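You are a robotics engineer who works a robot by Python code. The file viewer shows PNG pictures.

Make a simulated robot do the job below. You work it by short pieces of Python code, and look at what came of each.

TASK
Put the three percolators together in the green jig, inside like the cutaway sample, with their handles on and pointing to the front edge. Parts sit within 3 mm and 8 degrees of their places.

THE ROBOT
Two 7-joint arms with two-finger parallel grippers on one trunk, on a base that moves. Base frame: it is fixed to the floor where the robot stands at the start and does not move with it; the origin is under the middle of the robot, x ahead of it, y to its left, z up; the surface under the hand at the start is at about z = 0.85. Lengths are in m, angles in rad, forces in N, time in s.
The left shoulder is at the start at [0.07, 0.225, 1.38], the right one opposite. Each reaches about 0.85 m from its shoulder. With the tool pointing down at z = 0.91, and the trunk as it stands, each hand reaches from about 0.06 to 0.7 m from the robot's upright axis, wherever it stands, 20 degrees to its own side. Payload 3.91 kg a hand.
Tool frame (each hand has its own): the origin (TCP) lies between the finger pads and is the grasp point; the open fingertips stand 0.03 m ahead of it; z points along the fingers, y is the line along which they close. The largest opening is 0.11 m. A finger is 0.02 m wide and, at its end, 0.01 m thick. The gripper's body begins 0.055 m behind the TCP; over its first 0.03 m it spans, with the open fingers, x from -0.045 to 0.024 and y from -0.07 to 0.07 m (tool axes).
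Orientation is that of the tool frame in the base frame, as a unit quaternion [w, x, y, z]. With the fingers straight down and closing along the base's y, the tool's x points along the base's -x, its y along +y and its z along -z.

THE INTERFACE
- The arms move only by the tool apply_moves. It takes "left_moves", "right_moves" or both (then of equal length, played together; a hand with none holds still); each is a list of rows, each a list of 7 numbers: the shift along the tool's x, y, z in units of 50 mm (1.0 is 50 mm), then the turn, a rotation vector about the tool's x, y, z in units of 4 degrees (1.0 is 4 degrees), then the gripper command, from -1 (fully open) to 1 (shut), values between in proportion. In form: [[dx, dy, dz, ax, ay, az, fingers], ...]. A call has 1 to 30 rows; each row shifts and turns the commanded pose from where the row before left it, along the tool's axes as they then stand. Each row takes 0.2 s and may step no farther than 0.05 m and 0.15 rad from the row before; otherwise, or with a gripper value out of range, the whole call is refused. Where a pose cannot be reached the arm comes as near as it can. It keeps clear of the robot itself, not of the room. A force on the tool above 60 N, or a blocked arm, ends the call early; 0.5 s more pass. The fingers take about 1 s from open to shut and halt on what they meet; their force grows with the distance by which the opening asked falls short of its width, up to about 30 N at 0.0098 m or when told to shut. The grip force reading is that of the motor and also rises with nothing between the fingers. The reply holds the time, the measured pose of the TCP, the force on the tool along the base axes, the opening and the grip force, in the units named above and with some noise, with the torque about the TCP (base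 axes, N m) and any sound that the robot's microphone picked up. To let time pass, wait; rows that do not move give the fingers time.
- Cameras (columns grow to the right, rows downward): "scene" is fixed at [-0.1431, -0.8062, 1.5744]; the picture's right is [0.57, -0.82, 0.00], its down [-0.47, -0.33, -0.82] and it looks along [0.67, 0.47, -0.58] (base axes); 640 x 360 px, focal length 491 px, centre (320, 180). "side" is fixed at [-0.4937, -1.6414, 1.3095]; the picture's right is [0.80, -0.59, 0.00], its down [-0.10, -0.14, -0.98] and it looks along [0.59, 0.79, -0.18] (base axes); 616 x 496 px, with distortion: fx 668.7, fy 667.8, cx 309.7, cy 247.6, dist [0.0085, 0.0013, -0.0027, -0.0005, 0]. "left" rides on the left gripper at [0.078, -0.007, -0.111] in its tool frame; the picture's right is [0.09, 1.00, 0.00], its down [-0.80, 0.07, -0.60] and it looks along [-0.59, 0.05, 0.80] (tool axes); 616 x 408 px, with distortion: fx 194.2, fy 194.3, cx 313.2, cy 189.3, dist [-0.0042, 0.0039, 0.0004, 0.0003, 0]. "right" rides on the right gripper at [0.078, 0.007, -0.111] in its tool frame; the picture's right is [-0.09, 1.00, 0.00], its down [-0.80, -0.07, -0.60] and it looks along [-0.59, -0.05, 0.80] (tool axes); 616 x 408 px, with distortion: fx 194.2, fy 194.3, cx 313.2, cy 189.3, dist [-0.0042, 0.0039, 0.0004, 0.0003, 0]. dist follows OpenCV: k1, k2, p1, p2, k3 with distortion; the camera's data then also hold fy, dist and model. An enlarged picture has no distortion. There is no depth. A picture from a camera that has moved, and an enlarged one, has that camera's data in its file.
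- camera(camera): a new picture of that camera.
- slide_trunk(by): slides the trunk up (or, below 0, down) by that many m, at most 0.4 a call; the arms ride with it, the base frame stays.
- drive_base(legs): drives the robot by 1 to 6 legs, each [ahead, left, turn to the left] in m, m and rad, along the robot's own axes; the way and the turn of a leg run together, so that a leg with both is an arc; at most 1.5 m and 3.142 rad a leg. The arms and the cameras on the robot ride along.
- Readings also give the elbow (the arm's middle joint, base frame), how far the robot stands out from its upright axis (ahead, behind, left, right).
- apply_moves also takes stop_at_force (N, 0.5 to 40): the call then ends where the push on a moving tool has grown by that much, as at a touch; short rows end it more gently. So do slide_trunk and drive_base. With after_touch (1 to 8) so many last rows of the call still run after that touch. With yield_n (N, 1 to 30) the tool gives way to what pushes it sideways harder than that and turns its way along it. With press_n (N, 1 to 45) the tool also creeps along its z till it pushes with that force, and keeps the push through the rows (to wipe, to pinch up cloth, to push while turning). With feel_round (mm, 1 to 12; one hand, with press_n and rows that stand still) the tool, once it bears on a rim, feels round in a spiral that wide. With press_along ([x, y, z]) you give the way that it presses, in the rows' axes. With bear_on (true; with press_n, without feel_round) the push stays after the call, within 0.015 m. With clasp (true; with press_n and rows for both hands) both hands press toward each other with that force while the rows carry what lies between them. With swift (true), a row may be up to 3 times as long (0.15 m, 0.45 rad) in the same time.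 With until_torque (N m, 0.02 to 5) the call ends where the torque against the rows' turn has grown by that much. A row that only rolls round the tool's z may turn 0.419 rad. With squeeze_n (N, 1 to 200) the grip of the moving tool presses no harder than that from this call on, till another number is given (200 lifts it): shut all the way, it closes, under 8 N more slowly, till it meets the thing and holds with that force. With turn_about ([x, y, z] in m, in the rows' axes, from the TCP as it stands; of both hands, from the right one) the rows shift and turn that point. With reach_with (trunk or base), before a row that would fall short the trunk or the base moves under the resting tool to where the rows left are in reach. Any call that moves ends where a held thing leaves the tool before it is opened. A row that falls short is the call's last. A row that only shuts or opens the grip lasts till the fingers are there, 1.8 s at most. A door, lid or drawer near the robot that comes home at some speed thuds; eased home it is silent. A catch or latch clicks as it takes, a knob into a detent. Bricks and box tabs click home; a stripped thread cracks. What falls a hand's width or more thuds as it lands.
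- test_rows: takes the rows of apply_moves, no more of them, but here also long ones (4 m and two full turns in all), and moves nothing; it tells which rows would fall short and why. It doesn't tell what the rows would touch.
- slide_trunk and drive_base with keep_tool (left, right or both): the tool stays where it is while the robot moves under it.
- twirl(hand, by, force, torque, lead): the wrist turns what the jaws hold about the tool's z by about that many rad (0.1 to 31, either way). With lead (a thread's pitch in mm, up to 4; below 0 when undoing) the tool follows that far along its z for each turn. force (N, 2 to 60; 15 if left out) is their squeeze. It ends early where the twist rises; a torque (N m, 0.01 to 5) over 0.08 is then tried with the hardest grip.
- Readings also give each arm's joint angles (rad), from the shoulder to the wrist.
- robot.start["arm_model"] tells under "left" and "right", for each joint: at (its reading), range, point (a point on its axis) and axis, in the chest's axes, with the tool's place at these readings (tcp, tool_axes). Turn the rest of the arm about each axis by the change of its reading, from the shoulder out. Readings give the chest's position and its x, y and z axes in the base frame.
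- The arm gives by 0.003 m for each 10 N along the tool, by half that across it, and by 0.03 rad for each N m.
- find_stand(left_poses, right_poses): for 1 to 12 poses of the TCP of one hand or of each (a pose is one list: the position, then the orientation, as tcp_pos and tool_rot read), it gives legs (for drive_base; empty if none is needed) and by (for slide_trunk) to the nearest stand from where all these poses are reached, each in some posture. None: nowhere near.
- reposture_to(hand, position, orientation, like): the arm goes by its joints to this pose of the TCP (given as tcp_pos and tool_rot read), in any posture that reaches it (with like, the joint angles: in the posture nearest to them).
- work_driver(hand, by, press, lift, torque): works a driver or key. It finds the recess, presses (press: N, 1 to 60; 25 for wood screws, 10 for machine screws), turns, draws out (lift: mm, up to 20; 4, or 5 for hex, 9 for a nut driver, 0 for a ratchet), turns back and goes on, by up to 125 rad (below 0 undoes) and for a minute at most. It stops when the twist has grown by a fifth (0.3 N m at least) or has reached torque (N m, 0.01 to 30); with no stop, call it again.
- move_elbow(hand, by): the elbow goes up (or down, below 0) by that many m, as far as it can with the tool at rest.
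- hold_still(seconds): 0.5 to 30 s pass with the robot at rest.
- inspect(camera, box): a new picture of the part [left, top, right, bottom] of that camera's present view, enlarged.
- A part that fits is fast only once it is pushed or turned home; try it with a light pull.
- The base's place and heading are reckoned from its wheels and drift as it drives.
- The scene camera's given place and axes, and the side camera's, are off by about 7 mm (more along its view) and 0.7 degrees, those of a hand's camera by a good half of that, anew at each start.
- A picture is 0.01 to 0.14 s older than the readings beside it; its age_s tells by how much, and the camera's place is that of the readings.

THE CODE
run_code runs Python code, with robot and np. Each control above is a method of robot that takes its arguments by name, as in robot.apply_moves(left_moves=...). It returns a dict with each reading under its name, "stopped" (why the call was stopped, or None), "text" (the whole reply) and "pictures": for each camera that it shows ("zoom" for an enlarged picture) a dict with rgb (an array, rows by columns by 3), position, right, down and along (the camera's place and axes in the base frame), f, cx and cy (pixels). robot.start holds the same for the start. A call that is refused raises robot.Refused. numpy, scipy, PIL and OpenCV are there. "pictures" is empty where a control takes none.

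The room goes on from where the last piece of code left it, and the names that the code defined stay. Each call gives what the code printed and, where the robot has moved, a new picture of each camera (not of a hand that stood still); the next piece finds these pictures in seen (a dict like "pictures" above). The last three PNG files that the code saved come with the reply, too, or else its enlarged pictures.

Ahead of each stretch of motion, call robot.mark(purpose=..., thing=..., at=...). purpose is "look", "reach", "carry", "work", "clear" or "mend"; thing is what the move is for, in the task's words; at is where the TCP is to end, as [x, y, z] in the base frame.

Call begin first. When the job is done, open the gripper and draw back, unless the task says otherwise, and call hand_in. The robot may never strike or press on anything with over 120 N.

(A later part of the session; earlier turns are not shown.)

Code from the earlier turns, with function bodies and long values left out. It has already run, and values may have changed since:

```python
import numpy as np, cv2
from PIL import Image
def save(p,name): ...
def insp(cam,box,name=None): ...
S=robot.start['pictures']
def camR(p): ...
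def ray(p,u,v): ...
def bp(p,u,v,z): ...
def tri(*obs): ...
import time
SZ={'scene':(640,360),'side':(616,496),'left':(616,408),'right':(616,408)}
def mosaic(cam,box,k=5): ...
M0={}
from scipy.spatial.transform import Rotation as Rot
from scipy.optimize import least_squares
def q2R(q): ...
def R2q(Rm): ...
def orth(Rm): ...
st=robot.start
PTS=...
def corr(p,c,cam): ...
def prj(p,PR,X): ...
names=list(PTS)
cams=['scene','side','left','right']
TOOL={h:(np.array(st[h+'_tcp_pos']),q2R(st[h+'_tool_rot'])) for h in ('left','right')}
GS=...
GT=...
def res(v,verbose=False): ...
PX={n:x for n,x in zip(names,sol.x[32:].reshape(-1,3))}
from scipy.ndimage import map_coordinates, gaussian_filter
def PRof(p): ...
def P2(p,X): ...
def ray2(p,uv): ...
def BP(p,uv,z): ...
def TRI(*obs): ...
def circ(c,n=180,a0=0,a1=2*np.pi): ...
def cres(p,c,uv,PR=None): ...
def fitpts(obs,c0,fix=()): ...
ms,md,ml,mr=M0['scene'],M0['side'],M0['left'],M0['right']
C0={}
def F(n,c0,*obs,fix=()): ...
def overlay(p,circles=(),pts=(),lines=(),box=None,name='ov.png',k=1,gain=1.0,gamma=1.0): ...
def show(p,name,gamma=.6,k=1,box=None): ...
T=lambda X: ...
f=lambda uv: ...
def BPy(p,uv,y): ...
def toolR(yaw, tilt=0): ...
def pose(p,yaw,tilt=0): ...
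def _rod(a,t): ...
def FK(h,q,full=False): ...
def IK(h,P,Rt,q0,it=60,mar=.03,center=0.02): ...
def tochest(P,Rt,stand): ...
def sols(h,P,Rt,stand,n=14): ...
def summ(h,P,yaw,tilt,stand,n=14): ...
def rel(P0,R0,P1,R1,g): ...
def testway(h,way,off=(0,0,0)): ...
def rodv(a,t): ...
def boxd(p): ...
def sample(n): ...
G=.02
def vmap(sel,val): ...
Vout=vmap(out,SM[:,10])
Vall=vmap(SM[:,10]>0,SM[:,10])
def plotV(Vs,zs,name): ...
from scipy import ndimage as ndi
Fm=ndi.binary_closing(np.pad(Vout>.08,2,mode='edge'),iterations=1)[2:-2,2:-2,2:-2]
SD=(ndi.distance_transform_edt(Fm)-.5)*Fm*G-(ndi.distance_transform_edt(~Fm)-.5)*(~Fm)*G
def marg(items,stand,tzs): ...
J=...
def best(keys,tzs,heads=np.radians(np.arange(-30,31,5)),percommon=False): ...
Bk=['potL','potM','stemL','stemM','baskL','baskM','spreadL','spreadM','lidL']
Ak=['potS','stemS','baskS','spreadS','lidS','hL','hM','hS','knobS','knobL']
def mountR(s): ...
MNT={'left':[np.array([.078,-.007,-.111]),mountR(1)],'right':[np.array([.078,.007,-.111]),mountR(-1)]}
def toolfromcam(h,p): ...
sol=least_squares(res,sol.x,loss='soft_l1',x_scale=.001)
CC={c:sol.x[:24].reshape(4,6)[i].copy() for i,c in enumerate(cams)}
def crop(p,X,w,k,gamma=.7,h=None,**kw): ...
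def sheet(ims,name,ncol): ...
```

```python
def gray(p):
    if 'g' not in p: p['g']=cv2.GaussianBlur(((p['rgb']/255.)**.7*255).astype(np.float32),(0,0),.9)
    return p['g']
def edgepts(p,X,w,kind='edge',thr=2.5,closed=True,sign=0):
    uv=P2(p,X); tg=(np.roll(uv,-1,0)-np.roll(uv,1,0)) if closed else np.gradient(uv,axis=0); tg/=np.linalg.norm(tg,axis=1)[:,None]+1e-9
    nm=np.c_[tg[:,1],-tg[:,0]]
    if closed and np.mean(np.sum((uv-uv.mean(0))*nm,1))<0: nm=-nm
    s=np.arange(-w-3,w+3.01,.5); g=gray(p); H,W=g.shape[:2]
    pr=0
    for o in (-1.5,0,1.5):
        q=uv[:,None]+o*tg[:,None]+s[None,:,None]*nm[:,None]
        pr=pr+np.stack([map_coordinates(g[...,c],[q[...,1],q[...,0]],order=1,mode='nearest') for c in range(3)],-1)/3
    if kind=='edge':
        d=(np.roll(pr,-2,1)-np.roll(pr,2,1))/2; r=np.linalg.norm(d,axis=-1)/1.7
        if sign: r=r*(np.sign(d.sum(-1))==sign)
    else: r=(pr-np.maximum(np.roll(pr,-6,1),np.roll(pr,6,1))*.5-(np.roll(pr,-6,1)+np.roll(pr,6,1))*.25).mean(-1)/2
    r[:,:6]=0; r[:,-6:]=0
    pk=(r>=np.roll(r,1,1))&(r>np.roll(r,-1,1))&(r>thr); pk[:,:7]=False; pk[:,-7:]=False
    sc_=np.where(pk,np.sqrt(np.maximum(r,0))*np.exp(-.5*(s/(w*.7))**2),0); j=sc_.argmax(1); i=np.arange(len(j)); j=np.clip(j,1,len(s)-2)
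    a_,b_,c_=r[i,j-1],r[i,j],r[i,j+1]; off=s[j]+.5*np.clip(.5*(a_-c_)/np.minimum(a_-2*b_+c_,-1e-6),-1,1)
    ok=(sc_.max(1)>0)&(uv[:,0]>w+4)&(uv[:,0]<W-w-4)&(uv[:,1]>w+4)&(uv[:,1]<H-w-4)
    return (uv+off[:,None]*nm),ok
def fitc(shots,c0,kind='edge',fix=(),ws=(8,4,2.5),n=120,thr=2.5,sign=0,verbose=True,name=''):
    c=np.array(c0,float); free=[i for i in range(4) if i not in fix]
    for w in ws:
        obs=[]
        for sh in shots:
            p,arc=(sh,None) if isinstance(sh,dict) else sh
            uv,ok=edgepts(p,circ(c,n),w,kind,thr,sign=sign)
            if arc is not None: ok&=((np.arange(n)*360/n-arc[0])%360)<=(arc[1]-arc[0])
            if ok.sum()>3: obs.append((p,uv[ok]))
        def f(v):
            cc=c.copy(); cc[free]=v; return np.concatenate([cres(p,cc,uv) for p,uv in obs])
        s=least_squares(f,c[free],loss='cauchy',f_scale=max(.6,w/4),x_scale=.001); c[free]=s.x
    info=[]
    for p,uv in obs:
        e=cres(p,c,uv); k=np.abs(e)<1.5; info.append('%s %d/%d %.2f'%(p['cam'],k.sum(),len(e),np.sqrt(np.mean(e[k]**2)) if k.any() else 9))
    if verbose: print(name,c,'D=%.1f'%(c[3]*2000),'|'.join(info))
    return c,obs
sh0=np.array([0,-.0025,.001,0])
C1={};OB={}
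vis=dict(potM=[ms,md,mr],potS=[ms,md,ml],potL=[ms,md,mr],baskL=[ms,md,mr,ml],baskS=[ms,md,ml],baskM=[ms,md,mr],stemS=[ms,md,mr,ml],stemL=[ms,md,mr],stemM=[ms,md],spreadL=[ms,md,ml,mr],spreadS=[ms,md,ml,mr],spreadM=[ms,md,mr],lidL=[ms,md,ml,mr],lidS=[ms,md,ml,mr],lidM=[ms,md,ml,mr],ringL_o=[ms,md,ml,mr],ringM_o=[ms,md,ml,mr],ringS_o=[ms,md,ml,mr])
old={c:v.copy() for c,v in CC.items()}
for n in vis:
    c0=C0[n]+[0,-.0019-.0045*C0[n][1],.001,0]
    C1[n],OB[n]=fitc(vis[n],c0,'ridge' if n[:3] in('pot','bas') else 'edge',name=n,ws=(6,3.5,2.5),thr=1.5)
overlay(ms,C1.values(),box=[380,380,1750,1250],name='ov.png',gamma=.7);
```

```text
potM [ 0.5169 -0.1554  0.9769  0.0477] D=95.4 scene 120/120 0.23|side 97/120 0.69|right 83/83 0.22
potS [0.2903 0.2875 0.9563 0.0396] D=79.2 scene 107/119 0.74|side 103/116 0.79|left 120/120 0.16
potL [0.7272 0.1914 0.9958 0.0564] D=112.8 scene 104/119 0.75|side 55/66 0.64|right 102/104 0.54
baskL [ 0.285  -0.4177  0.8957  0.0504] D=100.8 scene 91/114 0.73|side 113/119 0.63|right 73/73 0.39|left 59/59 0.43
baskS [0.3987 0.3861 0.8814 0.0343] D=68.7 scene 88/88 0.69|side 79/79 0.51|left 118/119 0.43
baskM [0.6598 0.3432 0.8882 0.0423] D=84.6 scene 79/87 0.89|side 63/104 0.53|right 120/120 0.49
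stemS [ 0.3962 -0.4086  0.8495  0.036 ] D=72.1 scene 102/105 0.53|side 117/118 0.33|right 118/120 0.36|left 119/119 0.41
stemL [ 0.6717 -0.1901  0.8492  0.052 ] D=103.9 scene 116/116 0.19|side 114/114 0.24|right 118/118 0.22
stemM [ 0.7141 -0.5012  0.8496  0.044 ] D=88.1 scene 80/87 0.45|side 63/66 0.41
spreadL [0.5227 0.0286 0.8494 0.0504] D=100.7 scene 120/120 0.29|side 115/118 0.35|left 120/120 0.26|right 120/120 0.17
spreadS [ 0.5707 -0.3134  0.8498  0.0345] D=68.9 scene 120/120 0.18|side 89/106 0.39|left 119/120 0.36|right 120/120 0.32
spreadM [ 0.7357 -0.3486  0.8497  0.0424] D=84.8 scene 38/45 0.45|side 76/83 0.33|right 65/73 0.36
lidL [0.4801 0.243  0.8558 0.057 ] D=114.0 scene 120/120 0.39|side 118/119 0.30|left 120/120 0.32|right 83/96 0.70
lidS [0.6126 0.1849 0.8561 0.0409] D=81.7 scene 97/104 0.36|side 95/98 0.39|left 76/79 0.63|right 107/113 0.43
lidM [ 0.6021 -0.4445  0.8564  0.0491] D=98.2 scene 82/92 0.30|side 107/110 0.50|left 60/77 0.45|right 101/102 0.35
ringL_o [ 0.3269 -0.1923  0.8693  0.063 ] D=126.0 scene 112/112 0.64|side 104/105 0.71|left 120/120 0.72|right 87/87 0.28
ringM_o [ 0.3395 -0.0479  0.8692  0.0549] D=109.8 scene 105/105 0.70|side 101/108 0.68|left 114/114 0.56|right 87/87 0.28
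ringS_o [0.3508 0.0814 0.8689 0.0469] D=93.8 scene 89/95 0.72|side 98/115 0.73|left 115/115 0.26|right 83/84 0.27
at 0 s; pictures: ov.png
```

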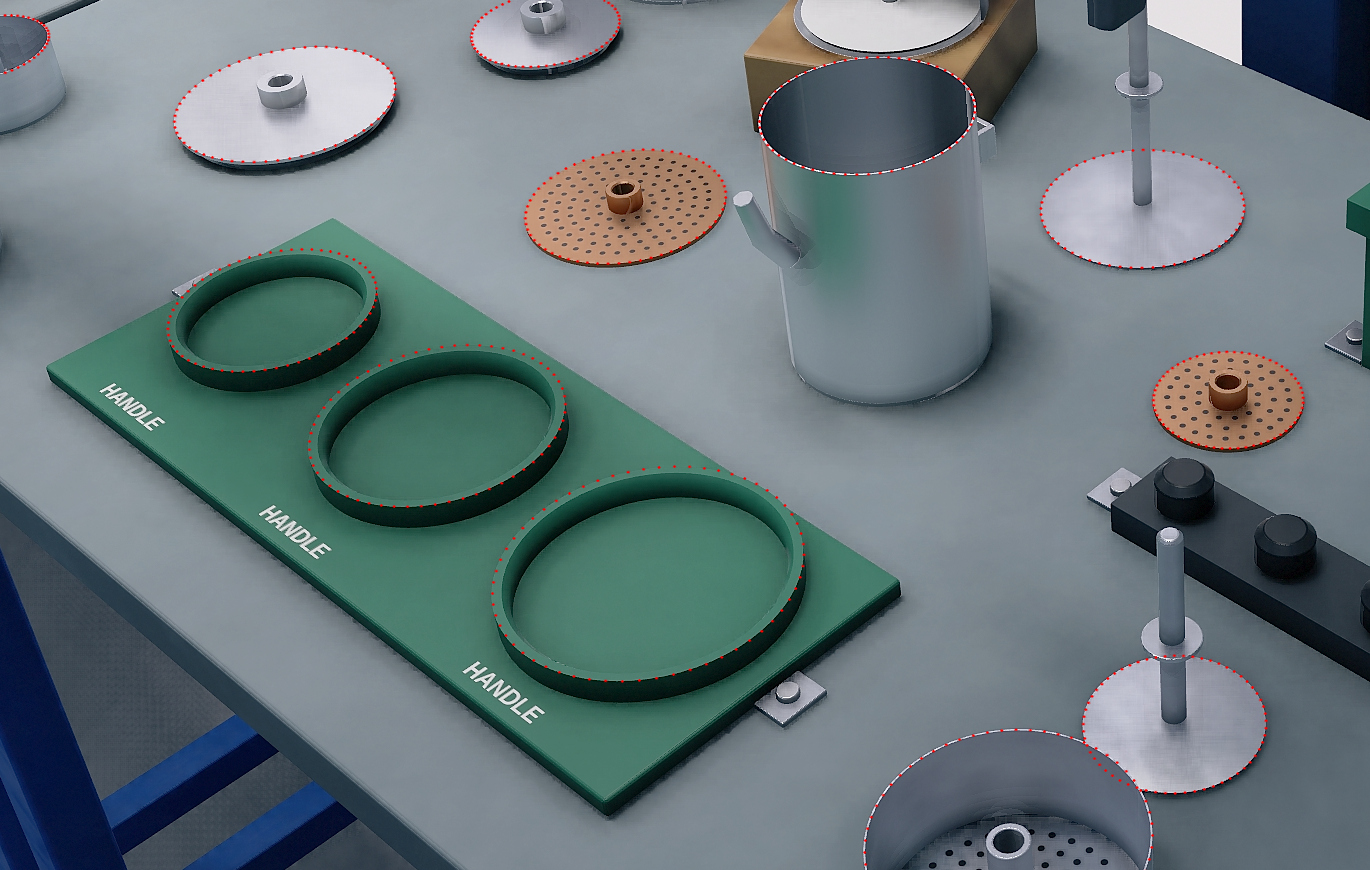

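```python
for n in 'SML':
    C1['ring%s_i'%n],OB['ring%s_i'%n]=fitc([ms,ml,mr],C1['ring%s_o'%n]-[0,0,0,.005],ws=(3,2.5,2),thr=1.2,name=n+' inner')
    C1['ring%s_b'%n],OB['ring%s_b'%n]=fitc([ml],C1['ring%s_o'%n]-[0,0,.013,.0055],ws=(4,2.5,2),thr=1.2,name=n+' floor',fix=(0,1))
STATE={h:dict(P=TOOL[h][0].copy(),R=TOOL[h][1].copy(),yaw=0.,tilt=0.,g=-1.) for h in TOOL}
LOG=[]; LAST={}
def gcmd(gap): return float(np.clip(1-2*gap/.11,-1,1))
def plan(h,wps,acc=.45,start=None):
    """wps: dicts p, yaw, tilt, gap (reached at that waypoint), v (speed on the way there), r (corner radius)"""
    s=start or STATE[h]; W=[np.r_[s['P'],s['yaw'],s['tilt'],s['g']]]; V=[0]; Rr=[0]
    for w in wps:
        q=W[-1].copy(); q[:3]=w['p']; q[3]=w.get('yaw',q[3]); q[4]=w.get('tilt',q[4])
        if 'gap' in w: q[5]=gcmd(w['gap'])
        W.append(q); V.append(w.get('v',.22)); Rr.append(w.get('r',.04))
    KA=np.radians(1)*.22/.68
    ln=lambda d:np.maximum(np.linalg.norm(d[...,:3],axis=-1),KA*np.hypot(d[...,3],d[...,4]))
    pts=[W[0]];vs=[V[1]]
    for i in range(1,len(W)):
        a_,b_=W[i-1],W[i]
        if i<len(W)-1 and Rr[i]>0:
            c_=W[i+1]; l1,l2=ln(b_-a_),ln(c_-b_); r1=min(Rr[i],.5*l1 if i>1 else .9*l1); r2=min(Rr[i],.5*l2 if i<len(W)-2 else .9*l2)
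            p0=b_+(a_-b_)*r1/l1; p2=b_+(c_-b_)*r2/l2
        else: p0=b_;p2=None
        q0=pts[-1]
        for t in np.linspace(0,1,40)[1:]: pts.append(q0+(p0-q0)*t); vs.append(V[i])
        if p2 is not None:
            for t in np.linspace(0,1,30)[1:]: pts.append((1-t)**2*p0+2*t*(1-t)*b_+t*t*p2); vs.append(V[i]*(1-t)+V[i+1]*t)
    pts=np.array(pts); vs=np.array(vs,float); ds=ln(np.diff(pts,axis=0))+1e-9
    vs[0]=min(vs[0],.03); vs[-1]=min(vs[-1],.02)
    for i in range(1,len(vs)): vs[i]=min(vs[i],np.sqrt(vs[i-1]**2+2*acc*ds[i-1]))
    for i in range(len(vs)-2,-1,-1): vs[i]=min(vs[i],np.sqrt(vs[i+1]**2+2*acc*ds[i]))
    tt=np.r_[0,np.cumsum(2*ds/(vs[1:]+vs[:-1]))]; n=max(1,int(np.ceil(tt[-1]/.2)))
    Q=np.array([np.interp(np.linspace(0,tt[-1],n+1)[1:],tt,pts[:,k]) for k in range(6)]).T
    return Q
def torows(h,Q,start=None):
    s=start or STATE[h]; P,Rm=s['P'],s['R']; rows=[]
    for q in Q:
        R1=toolR(q[3],q[4]); rows.append(rel(P,Rm,q[:3],R1,q[5])); P,Rm=q[:3],R1
    return rows
def test(h,wps):
    Q=np.array([np.r_[w['p'],w['yaw'],w.get('tilt',0),-1] for w in wps])
    r=robot.test_rows(**{h+'_moves':torows(h,Q)}); print('TEST',r['text']); return r
def W(x,y,z,yaw=None,tilt=None,**k):
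    d=dict(p=np.array([x,y,z],float),**k)
    if yaw is not None: d['yaw']=yaw
    if tilt is not None: d['tilt']=tilt
    return d
def angs(Rm,near):
    M=Rm@np.diag([-1.,1,-1]); yaw=np.degrees(np.arctan2(-M[0,1],M[1,1])); yaw+=360*np.round((near-yaw)/360)
    M2=Rot.from_euler('z',-yaw,degrees=True).as_matrix()@M
    return yaw,np.degrees(np.arctan2(-M2[0,2],M2[0,0])),np.degrees(np.arcsin(M2[2,1]))
def report(h,r):
    LAST.update({k:v for k,v in r.items() if k!='pictures'})
    p=r['pictures'].get(h); s=STATE[h]
    if p is not None:
        P,Rm=toolfromcam(h,p); LOG.append((h,{k:p[k] for k in('position','right','down','along')},np.array(r[h+'_tcp_pos']),np.array(r[h+'_tool_rot']),s['P'].copy(),s['R'].copy()))
    else: P,Rm=np.array(r[h+'_tcp_pos']),q2R(r[h+'_tool_rot'])
    s['A']=(P,Rm)
    print('t=%.1f'%r['clock'],h,'stop:',r['stopped'],'| at',P,'err mm',np.round((P-s['P'])*1e3,1),'read-err',np.round((np.array(r[h+'_tcp_pos'])-s['P'])*1e3,1),'ang',np.round(angs(Rm,s['yaw']),2),'F',r[h+'_ft_force'],'gap',r[h+'_finger_gap'],'grip',r[h+'_grasp_force'])
    print('   q',r[h+'_joint angles'],'elbow',r[h+'_elbow'],'chest z',r['chest position'][2])
    known=('clock','left_','right_','trunk travel','robot x','stands out','chest')
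    ex=[l for l in r['text'].split('\n') if not l.startswith(known)]
    if ex: print('   ',ex)
def runQ(h,Q,**kw):
    s=STATE[h]
    for i in range(0,len(Q),30):
        Qi=Q[i:i+30]; r=robot.apply_moves(**{h+'_moves':torows(h,Qi)},**kw)
        q=Qi[-1]; s.update(P=q[:3].copy(),R=toolR(q[3],q[4]),yaw=q[3],tilt=q[4],g=q[5]); report(h,r)
        if r['stopped']:
            s['P']=s['A'][0].copy(); break
    return r
def go(h,wps,check=True,acc=.45,**kw):
    Q=plan(h,wps,acc)
    if check:
        t_=robot.test_rows(**{h+'_moves':torows(h,Q if len(Q)<=30 else Q[np.linspace(0,len(Q)-1,30).round().astype(int)])})
        if 'would fall short' in t_['text'] and 'row' in t_['text'].split('would fall short')[1][:8]: raise RuntimeError(t_['text'])
    print('rows',len(Q)); return runQ(h,Q,**kw)
pS=C1['potS']; rS=C1['ringS_i']
print('spout dirs',[np.degrees(np.arctan2(*(PX['spout'+n][:2]-C1['pot'+n][:2])[::-1])) for n in 'SML'],np.degrees(np.arctan2(*(PX['jigBL']-PX['jigBR'])[:2])))
r=test('left',[W(pS[0],pS[1],1.03,85),W(pS[0],pS[1],.95,85),W(pS[0],pS[1],.99,85),W(rS[0],rS[1],.99,175),W(rS[0],rS[1],.96,175),W(rS[0],rS[1],1.02,175),W(.399,.386,.97,230),W(.399,.386,.885,230),W(.399,.386,1.0,230),W(rS[0],rS[1],1.04,230),W(rS[0],rS[1],.95,230),W(rS[0],rS[1],1.03,230),W(.612,.185,.96,300),W(.612,.185,.887,300)])
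print(len(plan('left',[W(pS[0],pS[1],1.03,85)])))
```

```text
S inner [0.3508 0.0813 0.869  0.0428] D=85.6 scene 106/118 0.66|left 120/120 0.16|right 104/104 0.28
S floor [0.3508 0.0814 0.8565 0.0406] D=81.1 left 104/108 0.48
M inner [ 0.3395 -0.0481  0.8695  0.0508] D=101.6 scene 111/118 0.69|left 120/120 0.23|right 94/94 0.17
M floor [ 0.3395 -0.0479  0.8532  0.0495] D=99.1 left 90/91 0.66
L inner [ 0.327  -0.1923  0.8698  0.0588] D=117.6 scene 106/116 0.73|left 120/120 0.30|right 89/89 0.25
L floor [ 0.3269 -0.1923  0.8589  0.0562] D=112.4 left 103/106 0.47
spout dirs [np.float64(-95.03695352158344), np.float64(173.812593795722), np.float64(-96.31195467347732)] 4.93680301894145
TEST every row is in reach
13
at 0 s; pictures: scene, side
```

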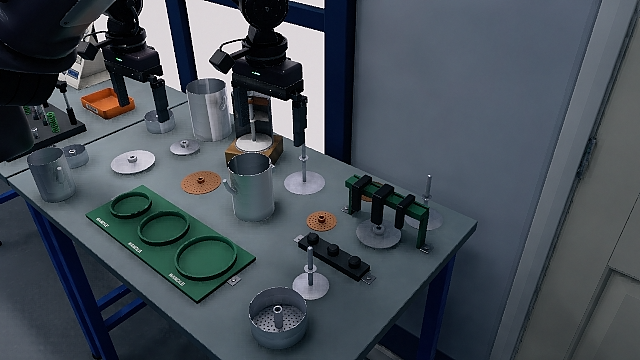

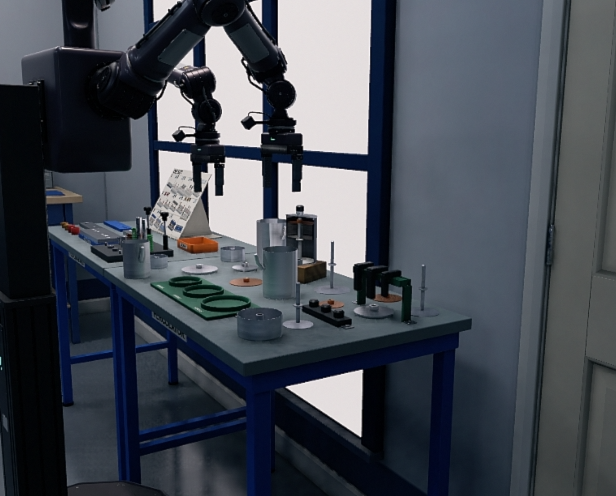

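```python
robot.mark(purpose='reach',thing='small percolator pot',at=[float(pS[0]),float(pS[1]),.952])
r=go('left',[W(pS[0],pS[1],1.06,85,r=.06),W(pS[0],pS[1],1.005,85,v=.12)])
print(r['pictures'].keys())
```

```text
rows 14
t=3.5 left stop: None | at [0.2875 0.2886 1.0059] err mm [-2.8  1.1  0.9] read-err [-2.8  1.1  0.9] ang [85.06 -0.08 -0.08] F [-0.4, -0.2, 0.6] gap 0.1099 grip 0.2
   q [1.772, 1.372, -2.251, 2.337, -1.18, -0.3, -2.335] elbow [0.1462, 0.5156, 1.3784] chest z 1.3741
    ["left joints allow a turn about the tool's z of: [0.698, -5.236]"]
dict_keys([])
at 3 s; pictures: scene, left, side
```

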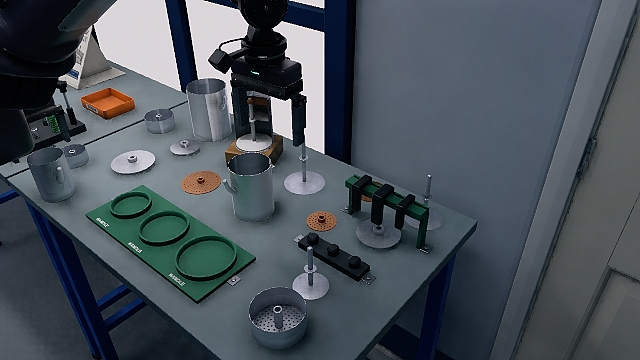

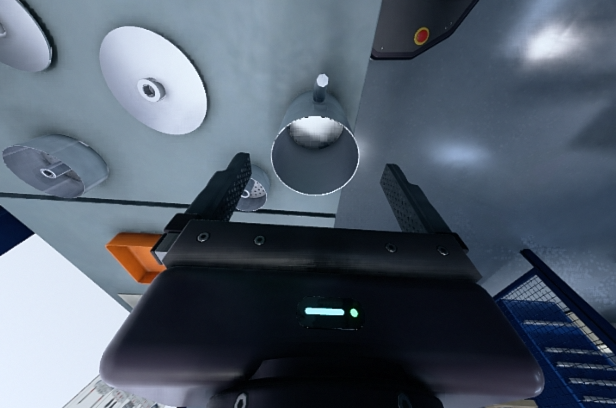

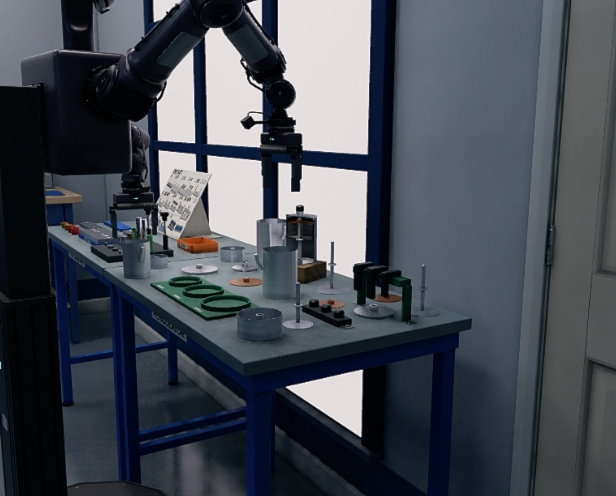

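```python
def report(h,r):
    LAST.update({k:v for k,v in r.items() if k!='pictures'})
    p=robot.camera(camera=h)['pictures'][h]; s=STATE[h]
    P,Rm=toolfromcam(h,p); LOG.append((h,{k:p[k] for k in('position','right','down','along')},np.array(r[h+'_tcp_pos']),np.array(r[h+'_tool_rot']),s['P'].copy(),s['R'].copy()))
    s['A']=(P,Rm)
    print('t=%.1f'%r['clock'],h,'stop:',r['stopped'],'| at',P,'err mm',np.round((P-s['P'])*1e3,1),'read-err',np.round((np.array(r[h+'_tcp_pos'])-s['P'])*1e3,1),'ang',np.round(angs(Rm,s['yaw']),2),'F',r[h+'_ft_force'],'gap',r[h+'_finger_gap'],'grip',r[h+'_grasp_force'])
    print('   q',r[h+'_joint angles'],'elbow',r[h+'_elbow'],'chest z',r['chest position'][2])
    known=('clock','left_','right_','trunk travel','robot x','stands out','chest','left joints','right joints')
    ex=[l for l in r['text'].split('\n') if not l.startswith(known)]
    if ex: print('   ',ex)
report('left',r); print(r['text'])
m1=mosaic('left',[0,0,420,230],4)
for h in ('left','right'): print(toolfromcam(h,robot.camera(camera=h)['pictures'][h])[0])
print(toolfromcam('left',m1)[0],toolfromcam('left',seen['left'])[0])
overlay(m1,C1.values(),pts=[PX[n] for n in ('spoutS','lidL','baskM','baskS','tabFL')],name='ov.png');
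```

```text
t=3.5 left stop: None | at [0.2887 0.2867 1.0054] err mm [-1.5 -0.8  0.4] read-err [-2.8  1.1  0.9] ang [84.85 -0.06 -0.16] F [-0.4, -0.2, 0.6] gap 0.1099 grip 0.2
   q [1.772, 1.372, -2.251, 2.337, -1.18, -0.3, -2.335] elbow [0.1462, 0.5156, 1.3784] chest z 1.3741
clock: 3.5
left_tcp_pos: [0.2875, 0.2886, 1.0059]
left_tool_rot: [0.0, -0.676, 0.737, -0.001]
left_ft_force: [-0.4, -0.2, 0.6]
left_moment: [0.02, -0.04, -0.01]
left_finger_gap: 0.1099
left_grasp_force: 0.2
left_joint angles: [1.772, 1.372, -2.251, 2.337, -1.18, -0.3, -2.335]
left_elbow: [0.1462, 0.5156, 1.3784]
right_tcp_pos: [0.4065, -0.3177, 1.19]
right_tool_rot: [0.0, -0.001, 1.0, 0.001]
right_ft_force: [-0.5, -0.4, -0.5]
right_moment: [0.0, 0.02, -0.01]
right_finger_gap: 0.11
right_grasp_force: 0.0
right_joint angles: [-0.38, 2.25, 0.356, 2.11, -1.127, 0.469, 2.471]
right_elbow: [0.1589, -0.4552, 1.5452]
left joints allow a turn about the tool's z of: [0.698, -5.236]
trunk travel left (down, up): [-0.875, 0.065]
robot x, y, heading: [-0.0005, -0.0025, 0.004]
stands out: [0.459, 0.265, 0.589, 0.535]
chest position: [0.0039, 0.0002, 1.3741]
chest axes: [[1.0, 0.0, -0.0027], [0.0, 1.0, -0.0001], [0.0027, 0.0001, 1.0]]
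[0.2887 0.2867 1.0054]
[ 0.4049 -0.3174  1.1898]
[0.2887 0.2867 1.0054] [0.2887 0.2867 1.0054]
at 3 s; pictures: ov.png
```

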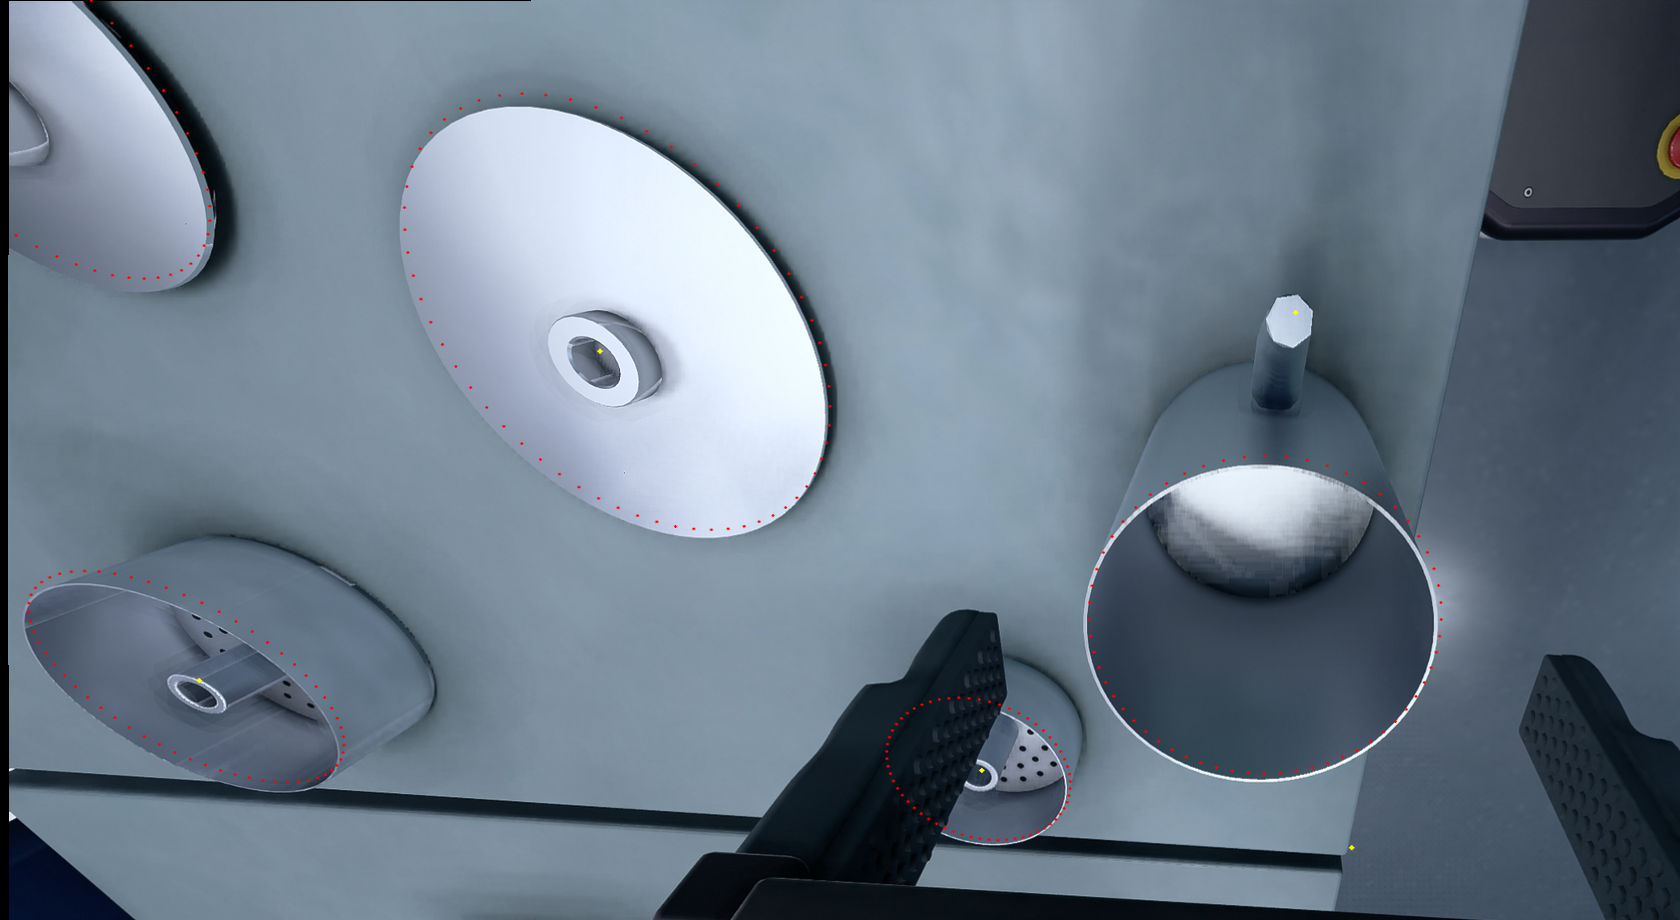

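```python
from scipy.sparse import lil_matrix
def camfromtool(h,P,Rm,c=None):
    c=CC[h] if c is None else c; R0=MNT[h][1]@Rm.T
    return P+Rm@MNT[h][0]+R0.T@c[:3],_rv(c[3:6])@R0
def _rv(w): return cv2.Rodrigues(np.array(w,float))[0]
def meanR(Rs): return orth(sum(Rs))
STOPS={}; OBS=[]; GP=sol.x[24:32].copy(); CIRC={k:v.copy() for k,v in C1.items() if not k.endswith('_b')}; PNT={n:PX[n].copy() for n in names}
def addstop(name,h,Ps,Rs):
    STOPS[name]=dict(h=h,P0=np.mean(Ps,0),R0=meanR(Rs),d=np.zeros(6))
def stoppose(name,d=None):
    s=STOPS[name]; d=s['d'] if d is None else d; return s['P0']+d[:3],_rv(d[3:])@s['R0']
def attach(p,name): p['stop']=name; p['PR']=camfromtool(STOPS[name]['h'],*stoppose(name))
for h,m in (('left',ml),('right',mr)):
    addstop(h+'0',h,[st[h+'_tcp_pos'],TOOL[h][0]],[q2R(st[h+'_tool_rot']),TOOL[h][1]]); attach(m,h+'0')
for n in CIRC:
    for p,uv in OB[n]: OBS.append(('c',p,n,uv[::2]))
for n in names:
    for c_,uv in PTS[n].items(): OBS.append(('p',M0[c_],n,np.array(uv,float)))
for (c_,h),uv in GS.items(): OBS.append(('scr',M0[c_],h+'0',np.array(uv,float)))
for (c_,h),uv in GT.items(): OBS.append(('tip',M0[c_],h+'0',np.array(uv,float)))
def gpts(g):
    return dict(scr=np.array([[g[0],-g[1],g[3]],[g[0],-g[2],g[3]],[g[0],g[2],g[3]],[g[0],g[1],g[3]]]),tip=np.array([[g[4],-g[6],g[7]],[g[5],-g[6],g[7]],[g[4],g[6],g[7]],[g[5],g[6],g[7]]]))
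ZG=[['jigFL','jigBL','jigBR','jigFR'],['tabBR','tabFL'],['scrJR','scrJL','scrKL','scrKR','scrRL','scrRR'],['lidL','lidM','lidS'],['spreadL','spreadS']]
ZC=[['stemS','stemM','stemL'],['spreadS','spreadM','spreadL'],['lidS','lidM','lidL'],['ringS_i','ringM_i','ringL_i','ringS_o','ringM_o','ringL_o']]
def BA(verbose=True):
    blocks={('cam',c):CC[c] for c in cams}; blocks[('g',0)]=GP
    blocks.update({('stop',k):s['d'] for k,s in STOPS.items()}); blocks.update({('c',k):v for k,v in CIRC.items()}); blocks.update({('p',k):v for k,v in PNT.items()})
    sl={};o=0
    for k,v in blocks.items(): sl[k]=slice(o,o+len(v)); o+=len(v)
    x0=np.concatenate(list(blocks.values()))
    def f(x,deps=False):
        out=[];dp=[];cache={}
        def PR(p):
            k=(p['cam'],p.get('stop'))
            if k not in cache: cache[k]=camfromtool(p['cam'],*stoppose(p['stop'],x[sl['stop',p['stop']]]),x[sl['cam',p['cam']]]) if 'stop' in p else corr(p,x[sl['cam',p['cam']]],0)
            return cache[k]
        g=x[sl['g',0]]; GPp=gpts(g)
        for kind,p,n,uv in OBS:
            d=[('cam',p['cam'])]+([('stop',p['stop'])] if 'stop' in p else [])
            if kind=='c': e=cres(p,x[sl['c',n]],uv,PR(p))/1.3; d.append(('c',n))
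            elif kind=='p': e=(prj(p,PR(p),x[sl['p',n]])[0]-uv)/1.
            else:
                P,Rm=stoppose(n,x[sl['stop',n]]); e=(prj(p,PR(p),P+GPp[kind]@Rm.T)-uv).ravel()/(1.5 if kind=='scr' else 2.5); d+=[('stop',n),('g',0)]
            if kind=='p': d.append(('p',n))
            out.append(e[np.isfinite(e)]);dp.append(d)
        for i,c in enumerate(cams):
            s=1 if i<2 else .55; out.append(x[sl['cam',c]]/(np.array([.005,.005,.008,.008,.008,.008])*s)); dp.append([('cam',c)])
        for k in STOPS: out.append(x[sl['stop',k]]/STOPS[k].get('sig',np.array([.0008]*3+[.0015]*3))); dp.append([('stop',k)])
        out.append(np.r_[(g[4:]-[.0095,-.0095,.055,.03])/[.001,.001,.0003,.0005],(g[4]+g[5])/.0002]); dp.append([('g',0)])
        for T_,G_ in (('p',ZG),('c',ZC)):
            for grp in G_:
                zz=np.array([x[sl[T_,n]][2] for n in grp]); out.append((zz-zz.mean())/.0003); dp.append([(T_,n) for n in grp])
        return (out,dp) if deps else np.concatenate(out)
    out,dp=f(x0,True); A=lil_matrix((sum(map(len,out)),len(x0)),dtype=int); o=0
    for e,d in zip(out,dp):
        for k in d: A[o:o+len(e),sl[k]]=1
        o+=len(e)
    from scipy.optimize._numdiff import approx_derivative,group_columns
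    A=A.tocsr(); grp=group_columns(A); x=x0.copy()
    for it in range(8):
        e=f(x); Jm=approx_derivative(f,x,method='2-point',abs_step=1e-7,f0=e,sparsity=(A,grp)).toarray(); w=1/np.sqrt(1+(e/2.)**2)
        H=Jm.T@(Jm*w[:,None])+1e2*np.eye(len(x)); dx=np.linalg.solve(H,-Jm.T@(w*e)); x+=dx
        if np.abs(dx).max()<2e-5: break
    for k,v in blocks.items(): v[:]=x[sl[k]]
    for kind,p,n,uv in OBS:
        if 'stop' in p: attach(p,p['stop'])
    if verbose:
        sd_=np.sqrt(np.diag(np.linalg.inv(H))); print('BA it',it,'rms',np.sqrt(np.mean(f(x)**2)))
        for c in cams: print(c,np.round(CC[c]*1e3,1),'+-',np.round(sd_[sl['cam',c]]*1e3,1))
        print('g',GP)
        for k in STOPS: print(k,np.round(STOPS[k]['d']*1e3,1),'+-',np.round(sd_[sl['stop',k]]*1e3,1))
def newstop(name,h):
    l=[x for x in LOG if x[0]==h][-1]; P,Rm=toolfromcam(h,l[1])
    addstop(name,h,[P,l[2]],[Rm,q2R(l[3]),STATE[h]['R']])
def locate(p,circles,pts=(),ws=(14,7,3),sig=(.002,.003),verbose=True,thr=2.):
    """fit the pose of this shot's stop to known circles (name or (name,kind,arc)) and clicked points"""
    name=p['stop']; h=STOPS[name]['h']; d=STOPS[name]['d']; sg=np.array([sig[0]]*3+[sig[1]]*3)
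    for w in ws:
        attach(p,name); ob=[]
        for n in circles:
            arc=None
            if not isinstance(n,str): n,arc=n
            uv,ok=edgepts(p,circ(CIRC[n],120),w,'ridge' if n[:3] in('pot','bas') else 'edge',thr)
            if arc: ok&=((np.arange(120)*3-arc[0])%360)<=(arc[1]-arc[0])
            if ok.sum()>5: ob.append((n,uv[ok]))
        def f(v):
            PR=camfromtool(h,*stoppose(name,v))
            return np.concatenate([cres(p,CIRC[n],uv,PR)/2 for n,uv in ob]+[(prj(p,PR,PNT[n])[0]-uv) for n,uv in pts]+[v/sg])
        d[:]=least_squares(f,d,loss='cauchy',f_scale=max(.7,w/5),x_scale=.001).x
    attach(p,name)
    if verbose: print(name,'d',np.round(d*1e3,1),[(n,len(uv),round(float(np.median(np.abs(cres(p,CIRC[n],uv)))),2)) for n,uv in ob])
    return ob
def addobs(p,circles,pts=(),**k):
    for n,uv in locate(p,circles,pts,**k): OBS.append(('c',p,n,uv[::2]))
    for n,uv in pts: OBS.append(('p',p,n,np.array(uv,float)))
newstop('L1','left'); attach(m1,'L1')
addobs(m1,['potS','lidL','baskM','baskS'],[('spoutS',(1289,321)),('lidL',(593,362)),('baskM',(196,693)),('baskS',(979,775))],ws=(14,8,5,4),sig=(.005,.01))
t=time.time(); BA(); print(time.time()-t)
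overlay(m1,CIRC.values(),name='ov.png');
```

```text
L1 d [-0.2 -2.9 -0.6 -2.1  4.3 -4.2] [('potS', 116, 0.24), ('lidL', 120, 0.46), ('baskM', 120, 0.8), ('baskS', 73, 1.74)]
BA it 3 rms 0.40634119375090205
scene [ 3.1  0.7 -1.9 -1.   3.4 -3.3] +- [1.4 1.  1.7 0.5 1.  0.7]
side [-0.1 -0.3  9.1  5.1 -6.   6.2] +- [2.3 1.3 3.3 0.4 1.2 0.4]
left [-2.4 -5.3 -0.7  7.2  9.8 -1.8] +- [0.2 0.4 0.9 1.2 1.3 1.2]
right [-4.   1.   2.8  0.7  2.4 -4.2] +- [0.2 0.4 0.9 1.4 1.4 1.2]
g [ 0.0217  0.0462  0.0253 -0.0614  0.0094 -0.0094  0.0551  0.0299]
left0 [-0.2  0.8  0.5 -2.4 -1.   0.5] +- [0.5 0.5 0.5 1.  1.1 1. ]
right0 [ 0.3 -0.4 -0.1 -0.8  0.  -0.5] +- [0.6 0.7 0.5 1.1 1.3 1.3]
L1 [-0.2 -0.3 -0.3  0.   0.6 -0.7] +- [0.6 0.7 0.5 1.1 1.  1.1]
5.456584453582764
at 3 s; pictures: ov.png
```

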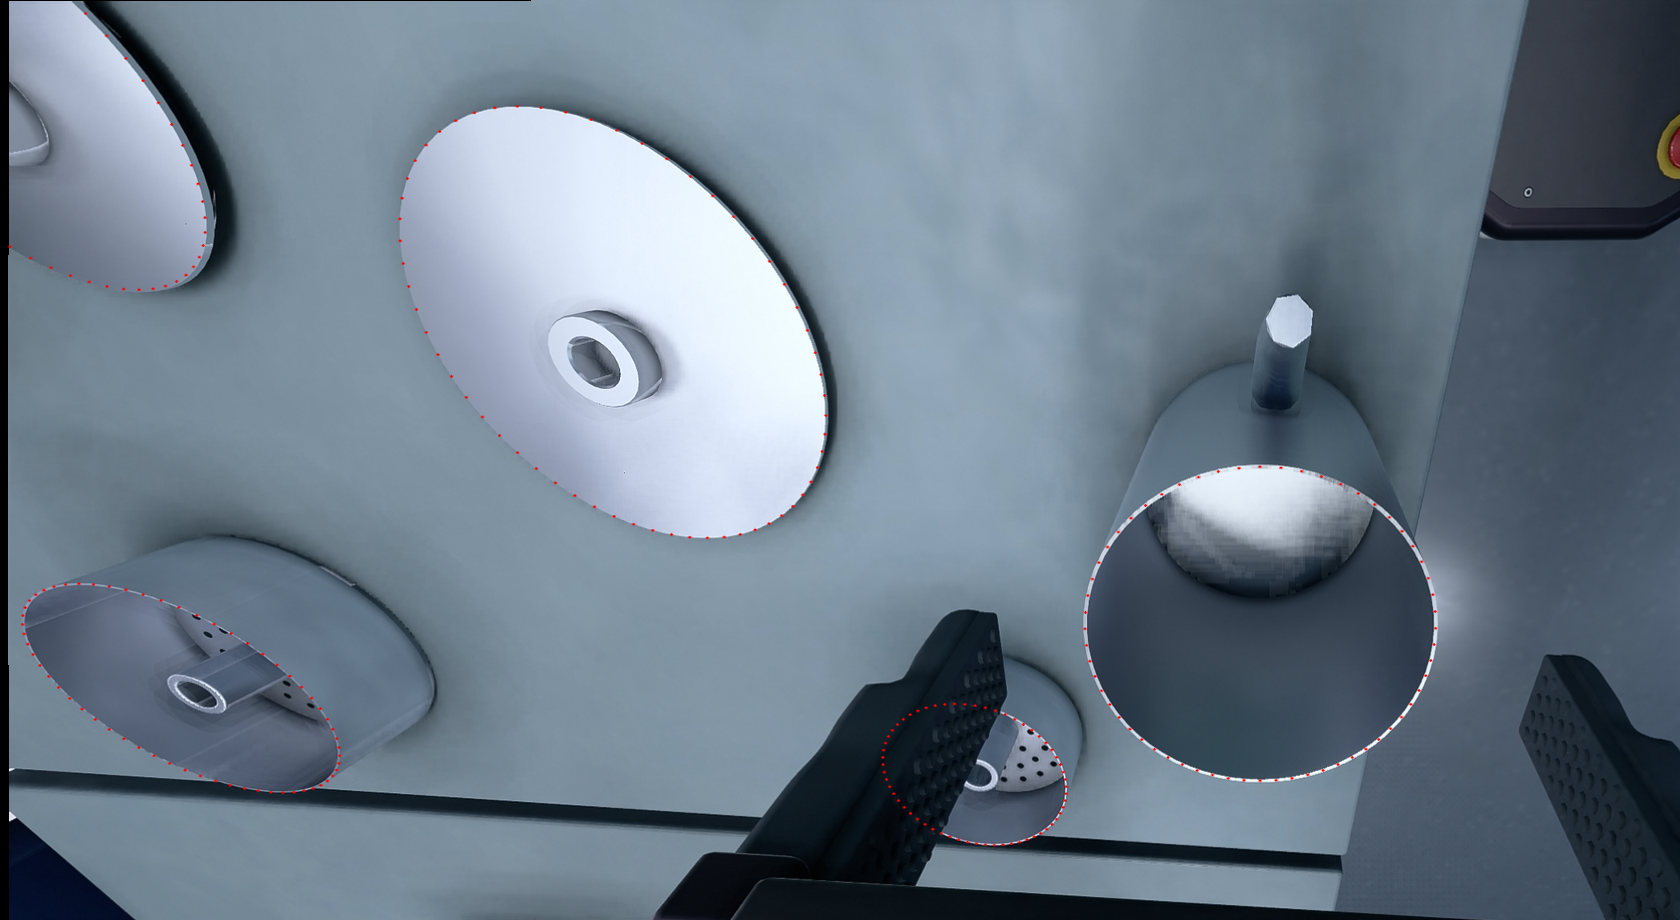

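```python
def sync(h,name):
    P,Rm=stoppose(name); print('sync',np.round((P-STATE[h]['P'])*1e3,1),'ang',np.round(angs(Rm,STATE[h]['yaw']),2)); STATE[h]['P']=P.copy()
def grip(h,gap,n=1,**kw):
    s=STATE[h]; g=1. if gap is None else gcmd(gap)
    return runQ(h,np.array([np.r_[s['P'],s['yaw'],s['tilt'],g]]*n),**kw)
def goQ(h,wps,tail=None,head=None,acc=.45,**kw):
    Q=plan(h,wps,acc)
    if tail is not None: q=Q[-1].copy(); q[5]=1. if tail=='shut' else gcmd(tail); Q=np.vstack([Q,q])
    print('rows',len(Q)); return runQ(h,Q,**kw)
sync('left','L1')
pS=CIRC['potS']; ya=np.degrees(np.arctan2(*(PNT['spoutS'][:2]-pS[:2])[::-1]))+180; print(pS,ya)
r=goQ('left',[W(pS[0],pS[1],.985,ya,v=.1,r=.01),W(pS[0],pS[1],.954,ya,v=.08,gap=.098)],tail='shut')
```

```text
sync [-2.3 -0.2  0.3] ang [84.93 -0.05 -0.05]
[0.2903 0.2903 0.9563 0.0397] 85.00004661090412
rows 5
t=6.5 left stop: None | at [0.2911 0.2919 0.9542] err mm [0.8 1.6 0.2] read-err [ 0.3  2.1 -1. ] ang [85.03 -0.33 -0.02] F [-0.2, 0.6, -1.4] gap 0.0798 grip 29.8
   q [1.518, 1.323, -2.171, 2.208, -1.023, -0.377, -2.445] elbow [0.1594, 0.5122, 1.3572] chest z 1.3738
at 7 s; pictures: scene, left, side
```

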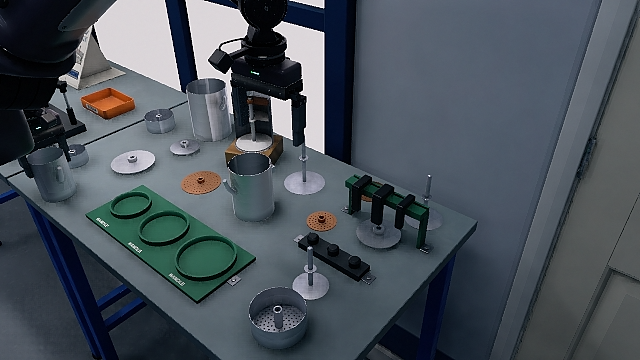

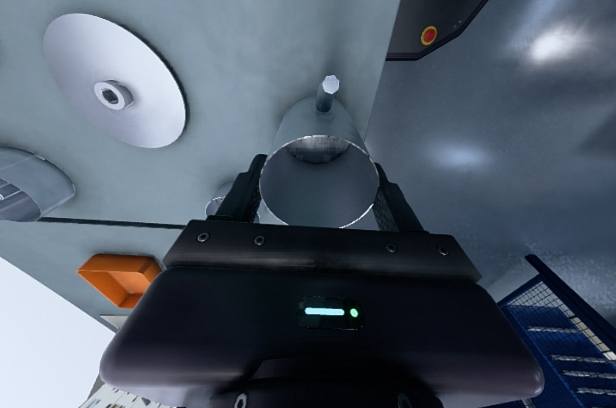

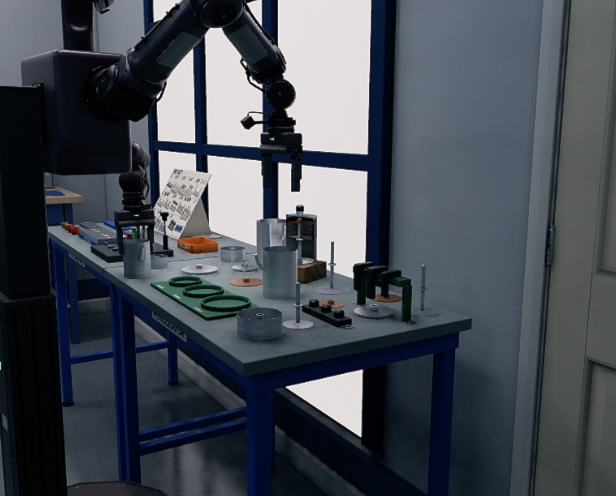

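```python
rS=CIRC['ringS_i']; print(rS)
robot.mark(purpose='carry',thing='small percolator pot',at=[float(rS[0]),float(rS[1]),.963])
r=go('left',[W(pS[0],pS[1],1.005,ya,r=.035),W(rS[0],rS[1],1.005,175.05,r=.018),W(rS[0],rS[1],.985,v=.08)])
def view(cam,X,rad,k=6):
    """enlarged picture round the world point X (rad m)"""
    if cam in MNT: p=robot.camera(camera=cam)['pictures'][cam]
    else: p=S[cam]
    q=dict(p); q['cam']=cam; q.pop('rgb'); PR=corr(q,CC[cam],0); u,v=prj(q,PR,X)[0]; d=(np.array(X)-PR[0])@PR[1][2]; w=rad*q['f']/d*1.1
    Wd,H=SZ[cam]; l,t=max(0,int(u-w)),max(0,int(v-w)); return mosaic(cam,[l,t,min(Wd,int(u+w)+1),min(H,int(v+w)+1)],k)
newstop('L2','left'); m2=mosaic('left',[60,0,560,240],3); attach(m2,'L2')
a=view('scene',[rS[0],rS[1],.93],.085); b=view('side',[rS[0],rS[1],.93],.085)
held=np.array([rS[0],rS[1],.9873,.0397])
overlay(m2,list(CIRC.values())+[held],name='ov.png')
sheet([overlay(x,[held,held-[0,0,.109,0],rS],name=None,gamma=.7,k=1.5) for x in (a,b)],'z1.png',2)
```

```text
[0.351  0.0838 0.8683 0.043 ]
rows 15
t=10.7 left stop: None | at [0.3537 0.0852 0.9851] err mm [2.7 1.4 0.1] read-err [2.4 3.2 0. ] ang [175.38   0.08   0.16] F [-0.4, -0.1, -2.6] gap 0.0798 grip 29.9
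   q [1.508, 0.517, -1.951, 2.009, -1.213, -0.222, -0.187] elbow [0.3399, 0.3573, 1.3492] chest z 1.3743
at 11 s; pictures: scene, left, side, ov.png, z1.png
```

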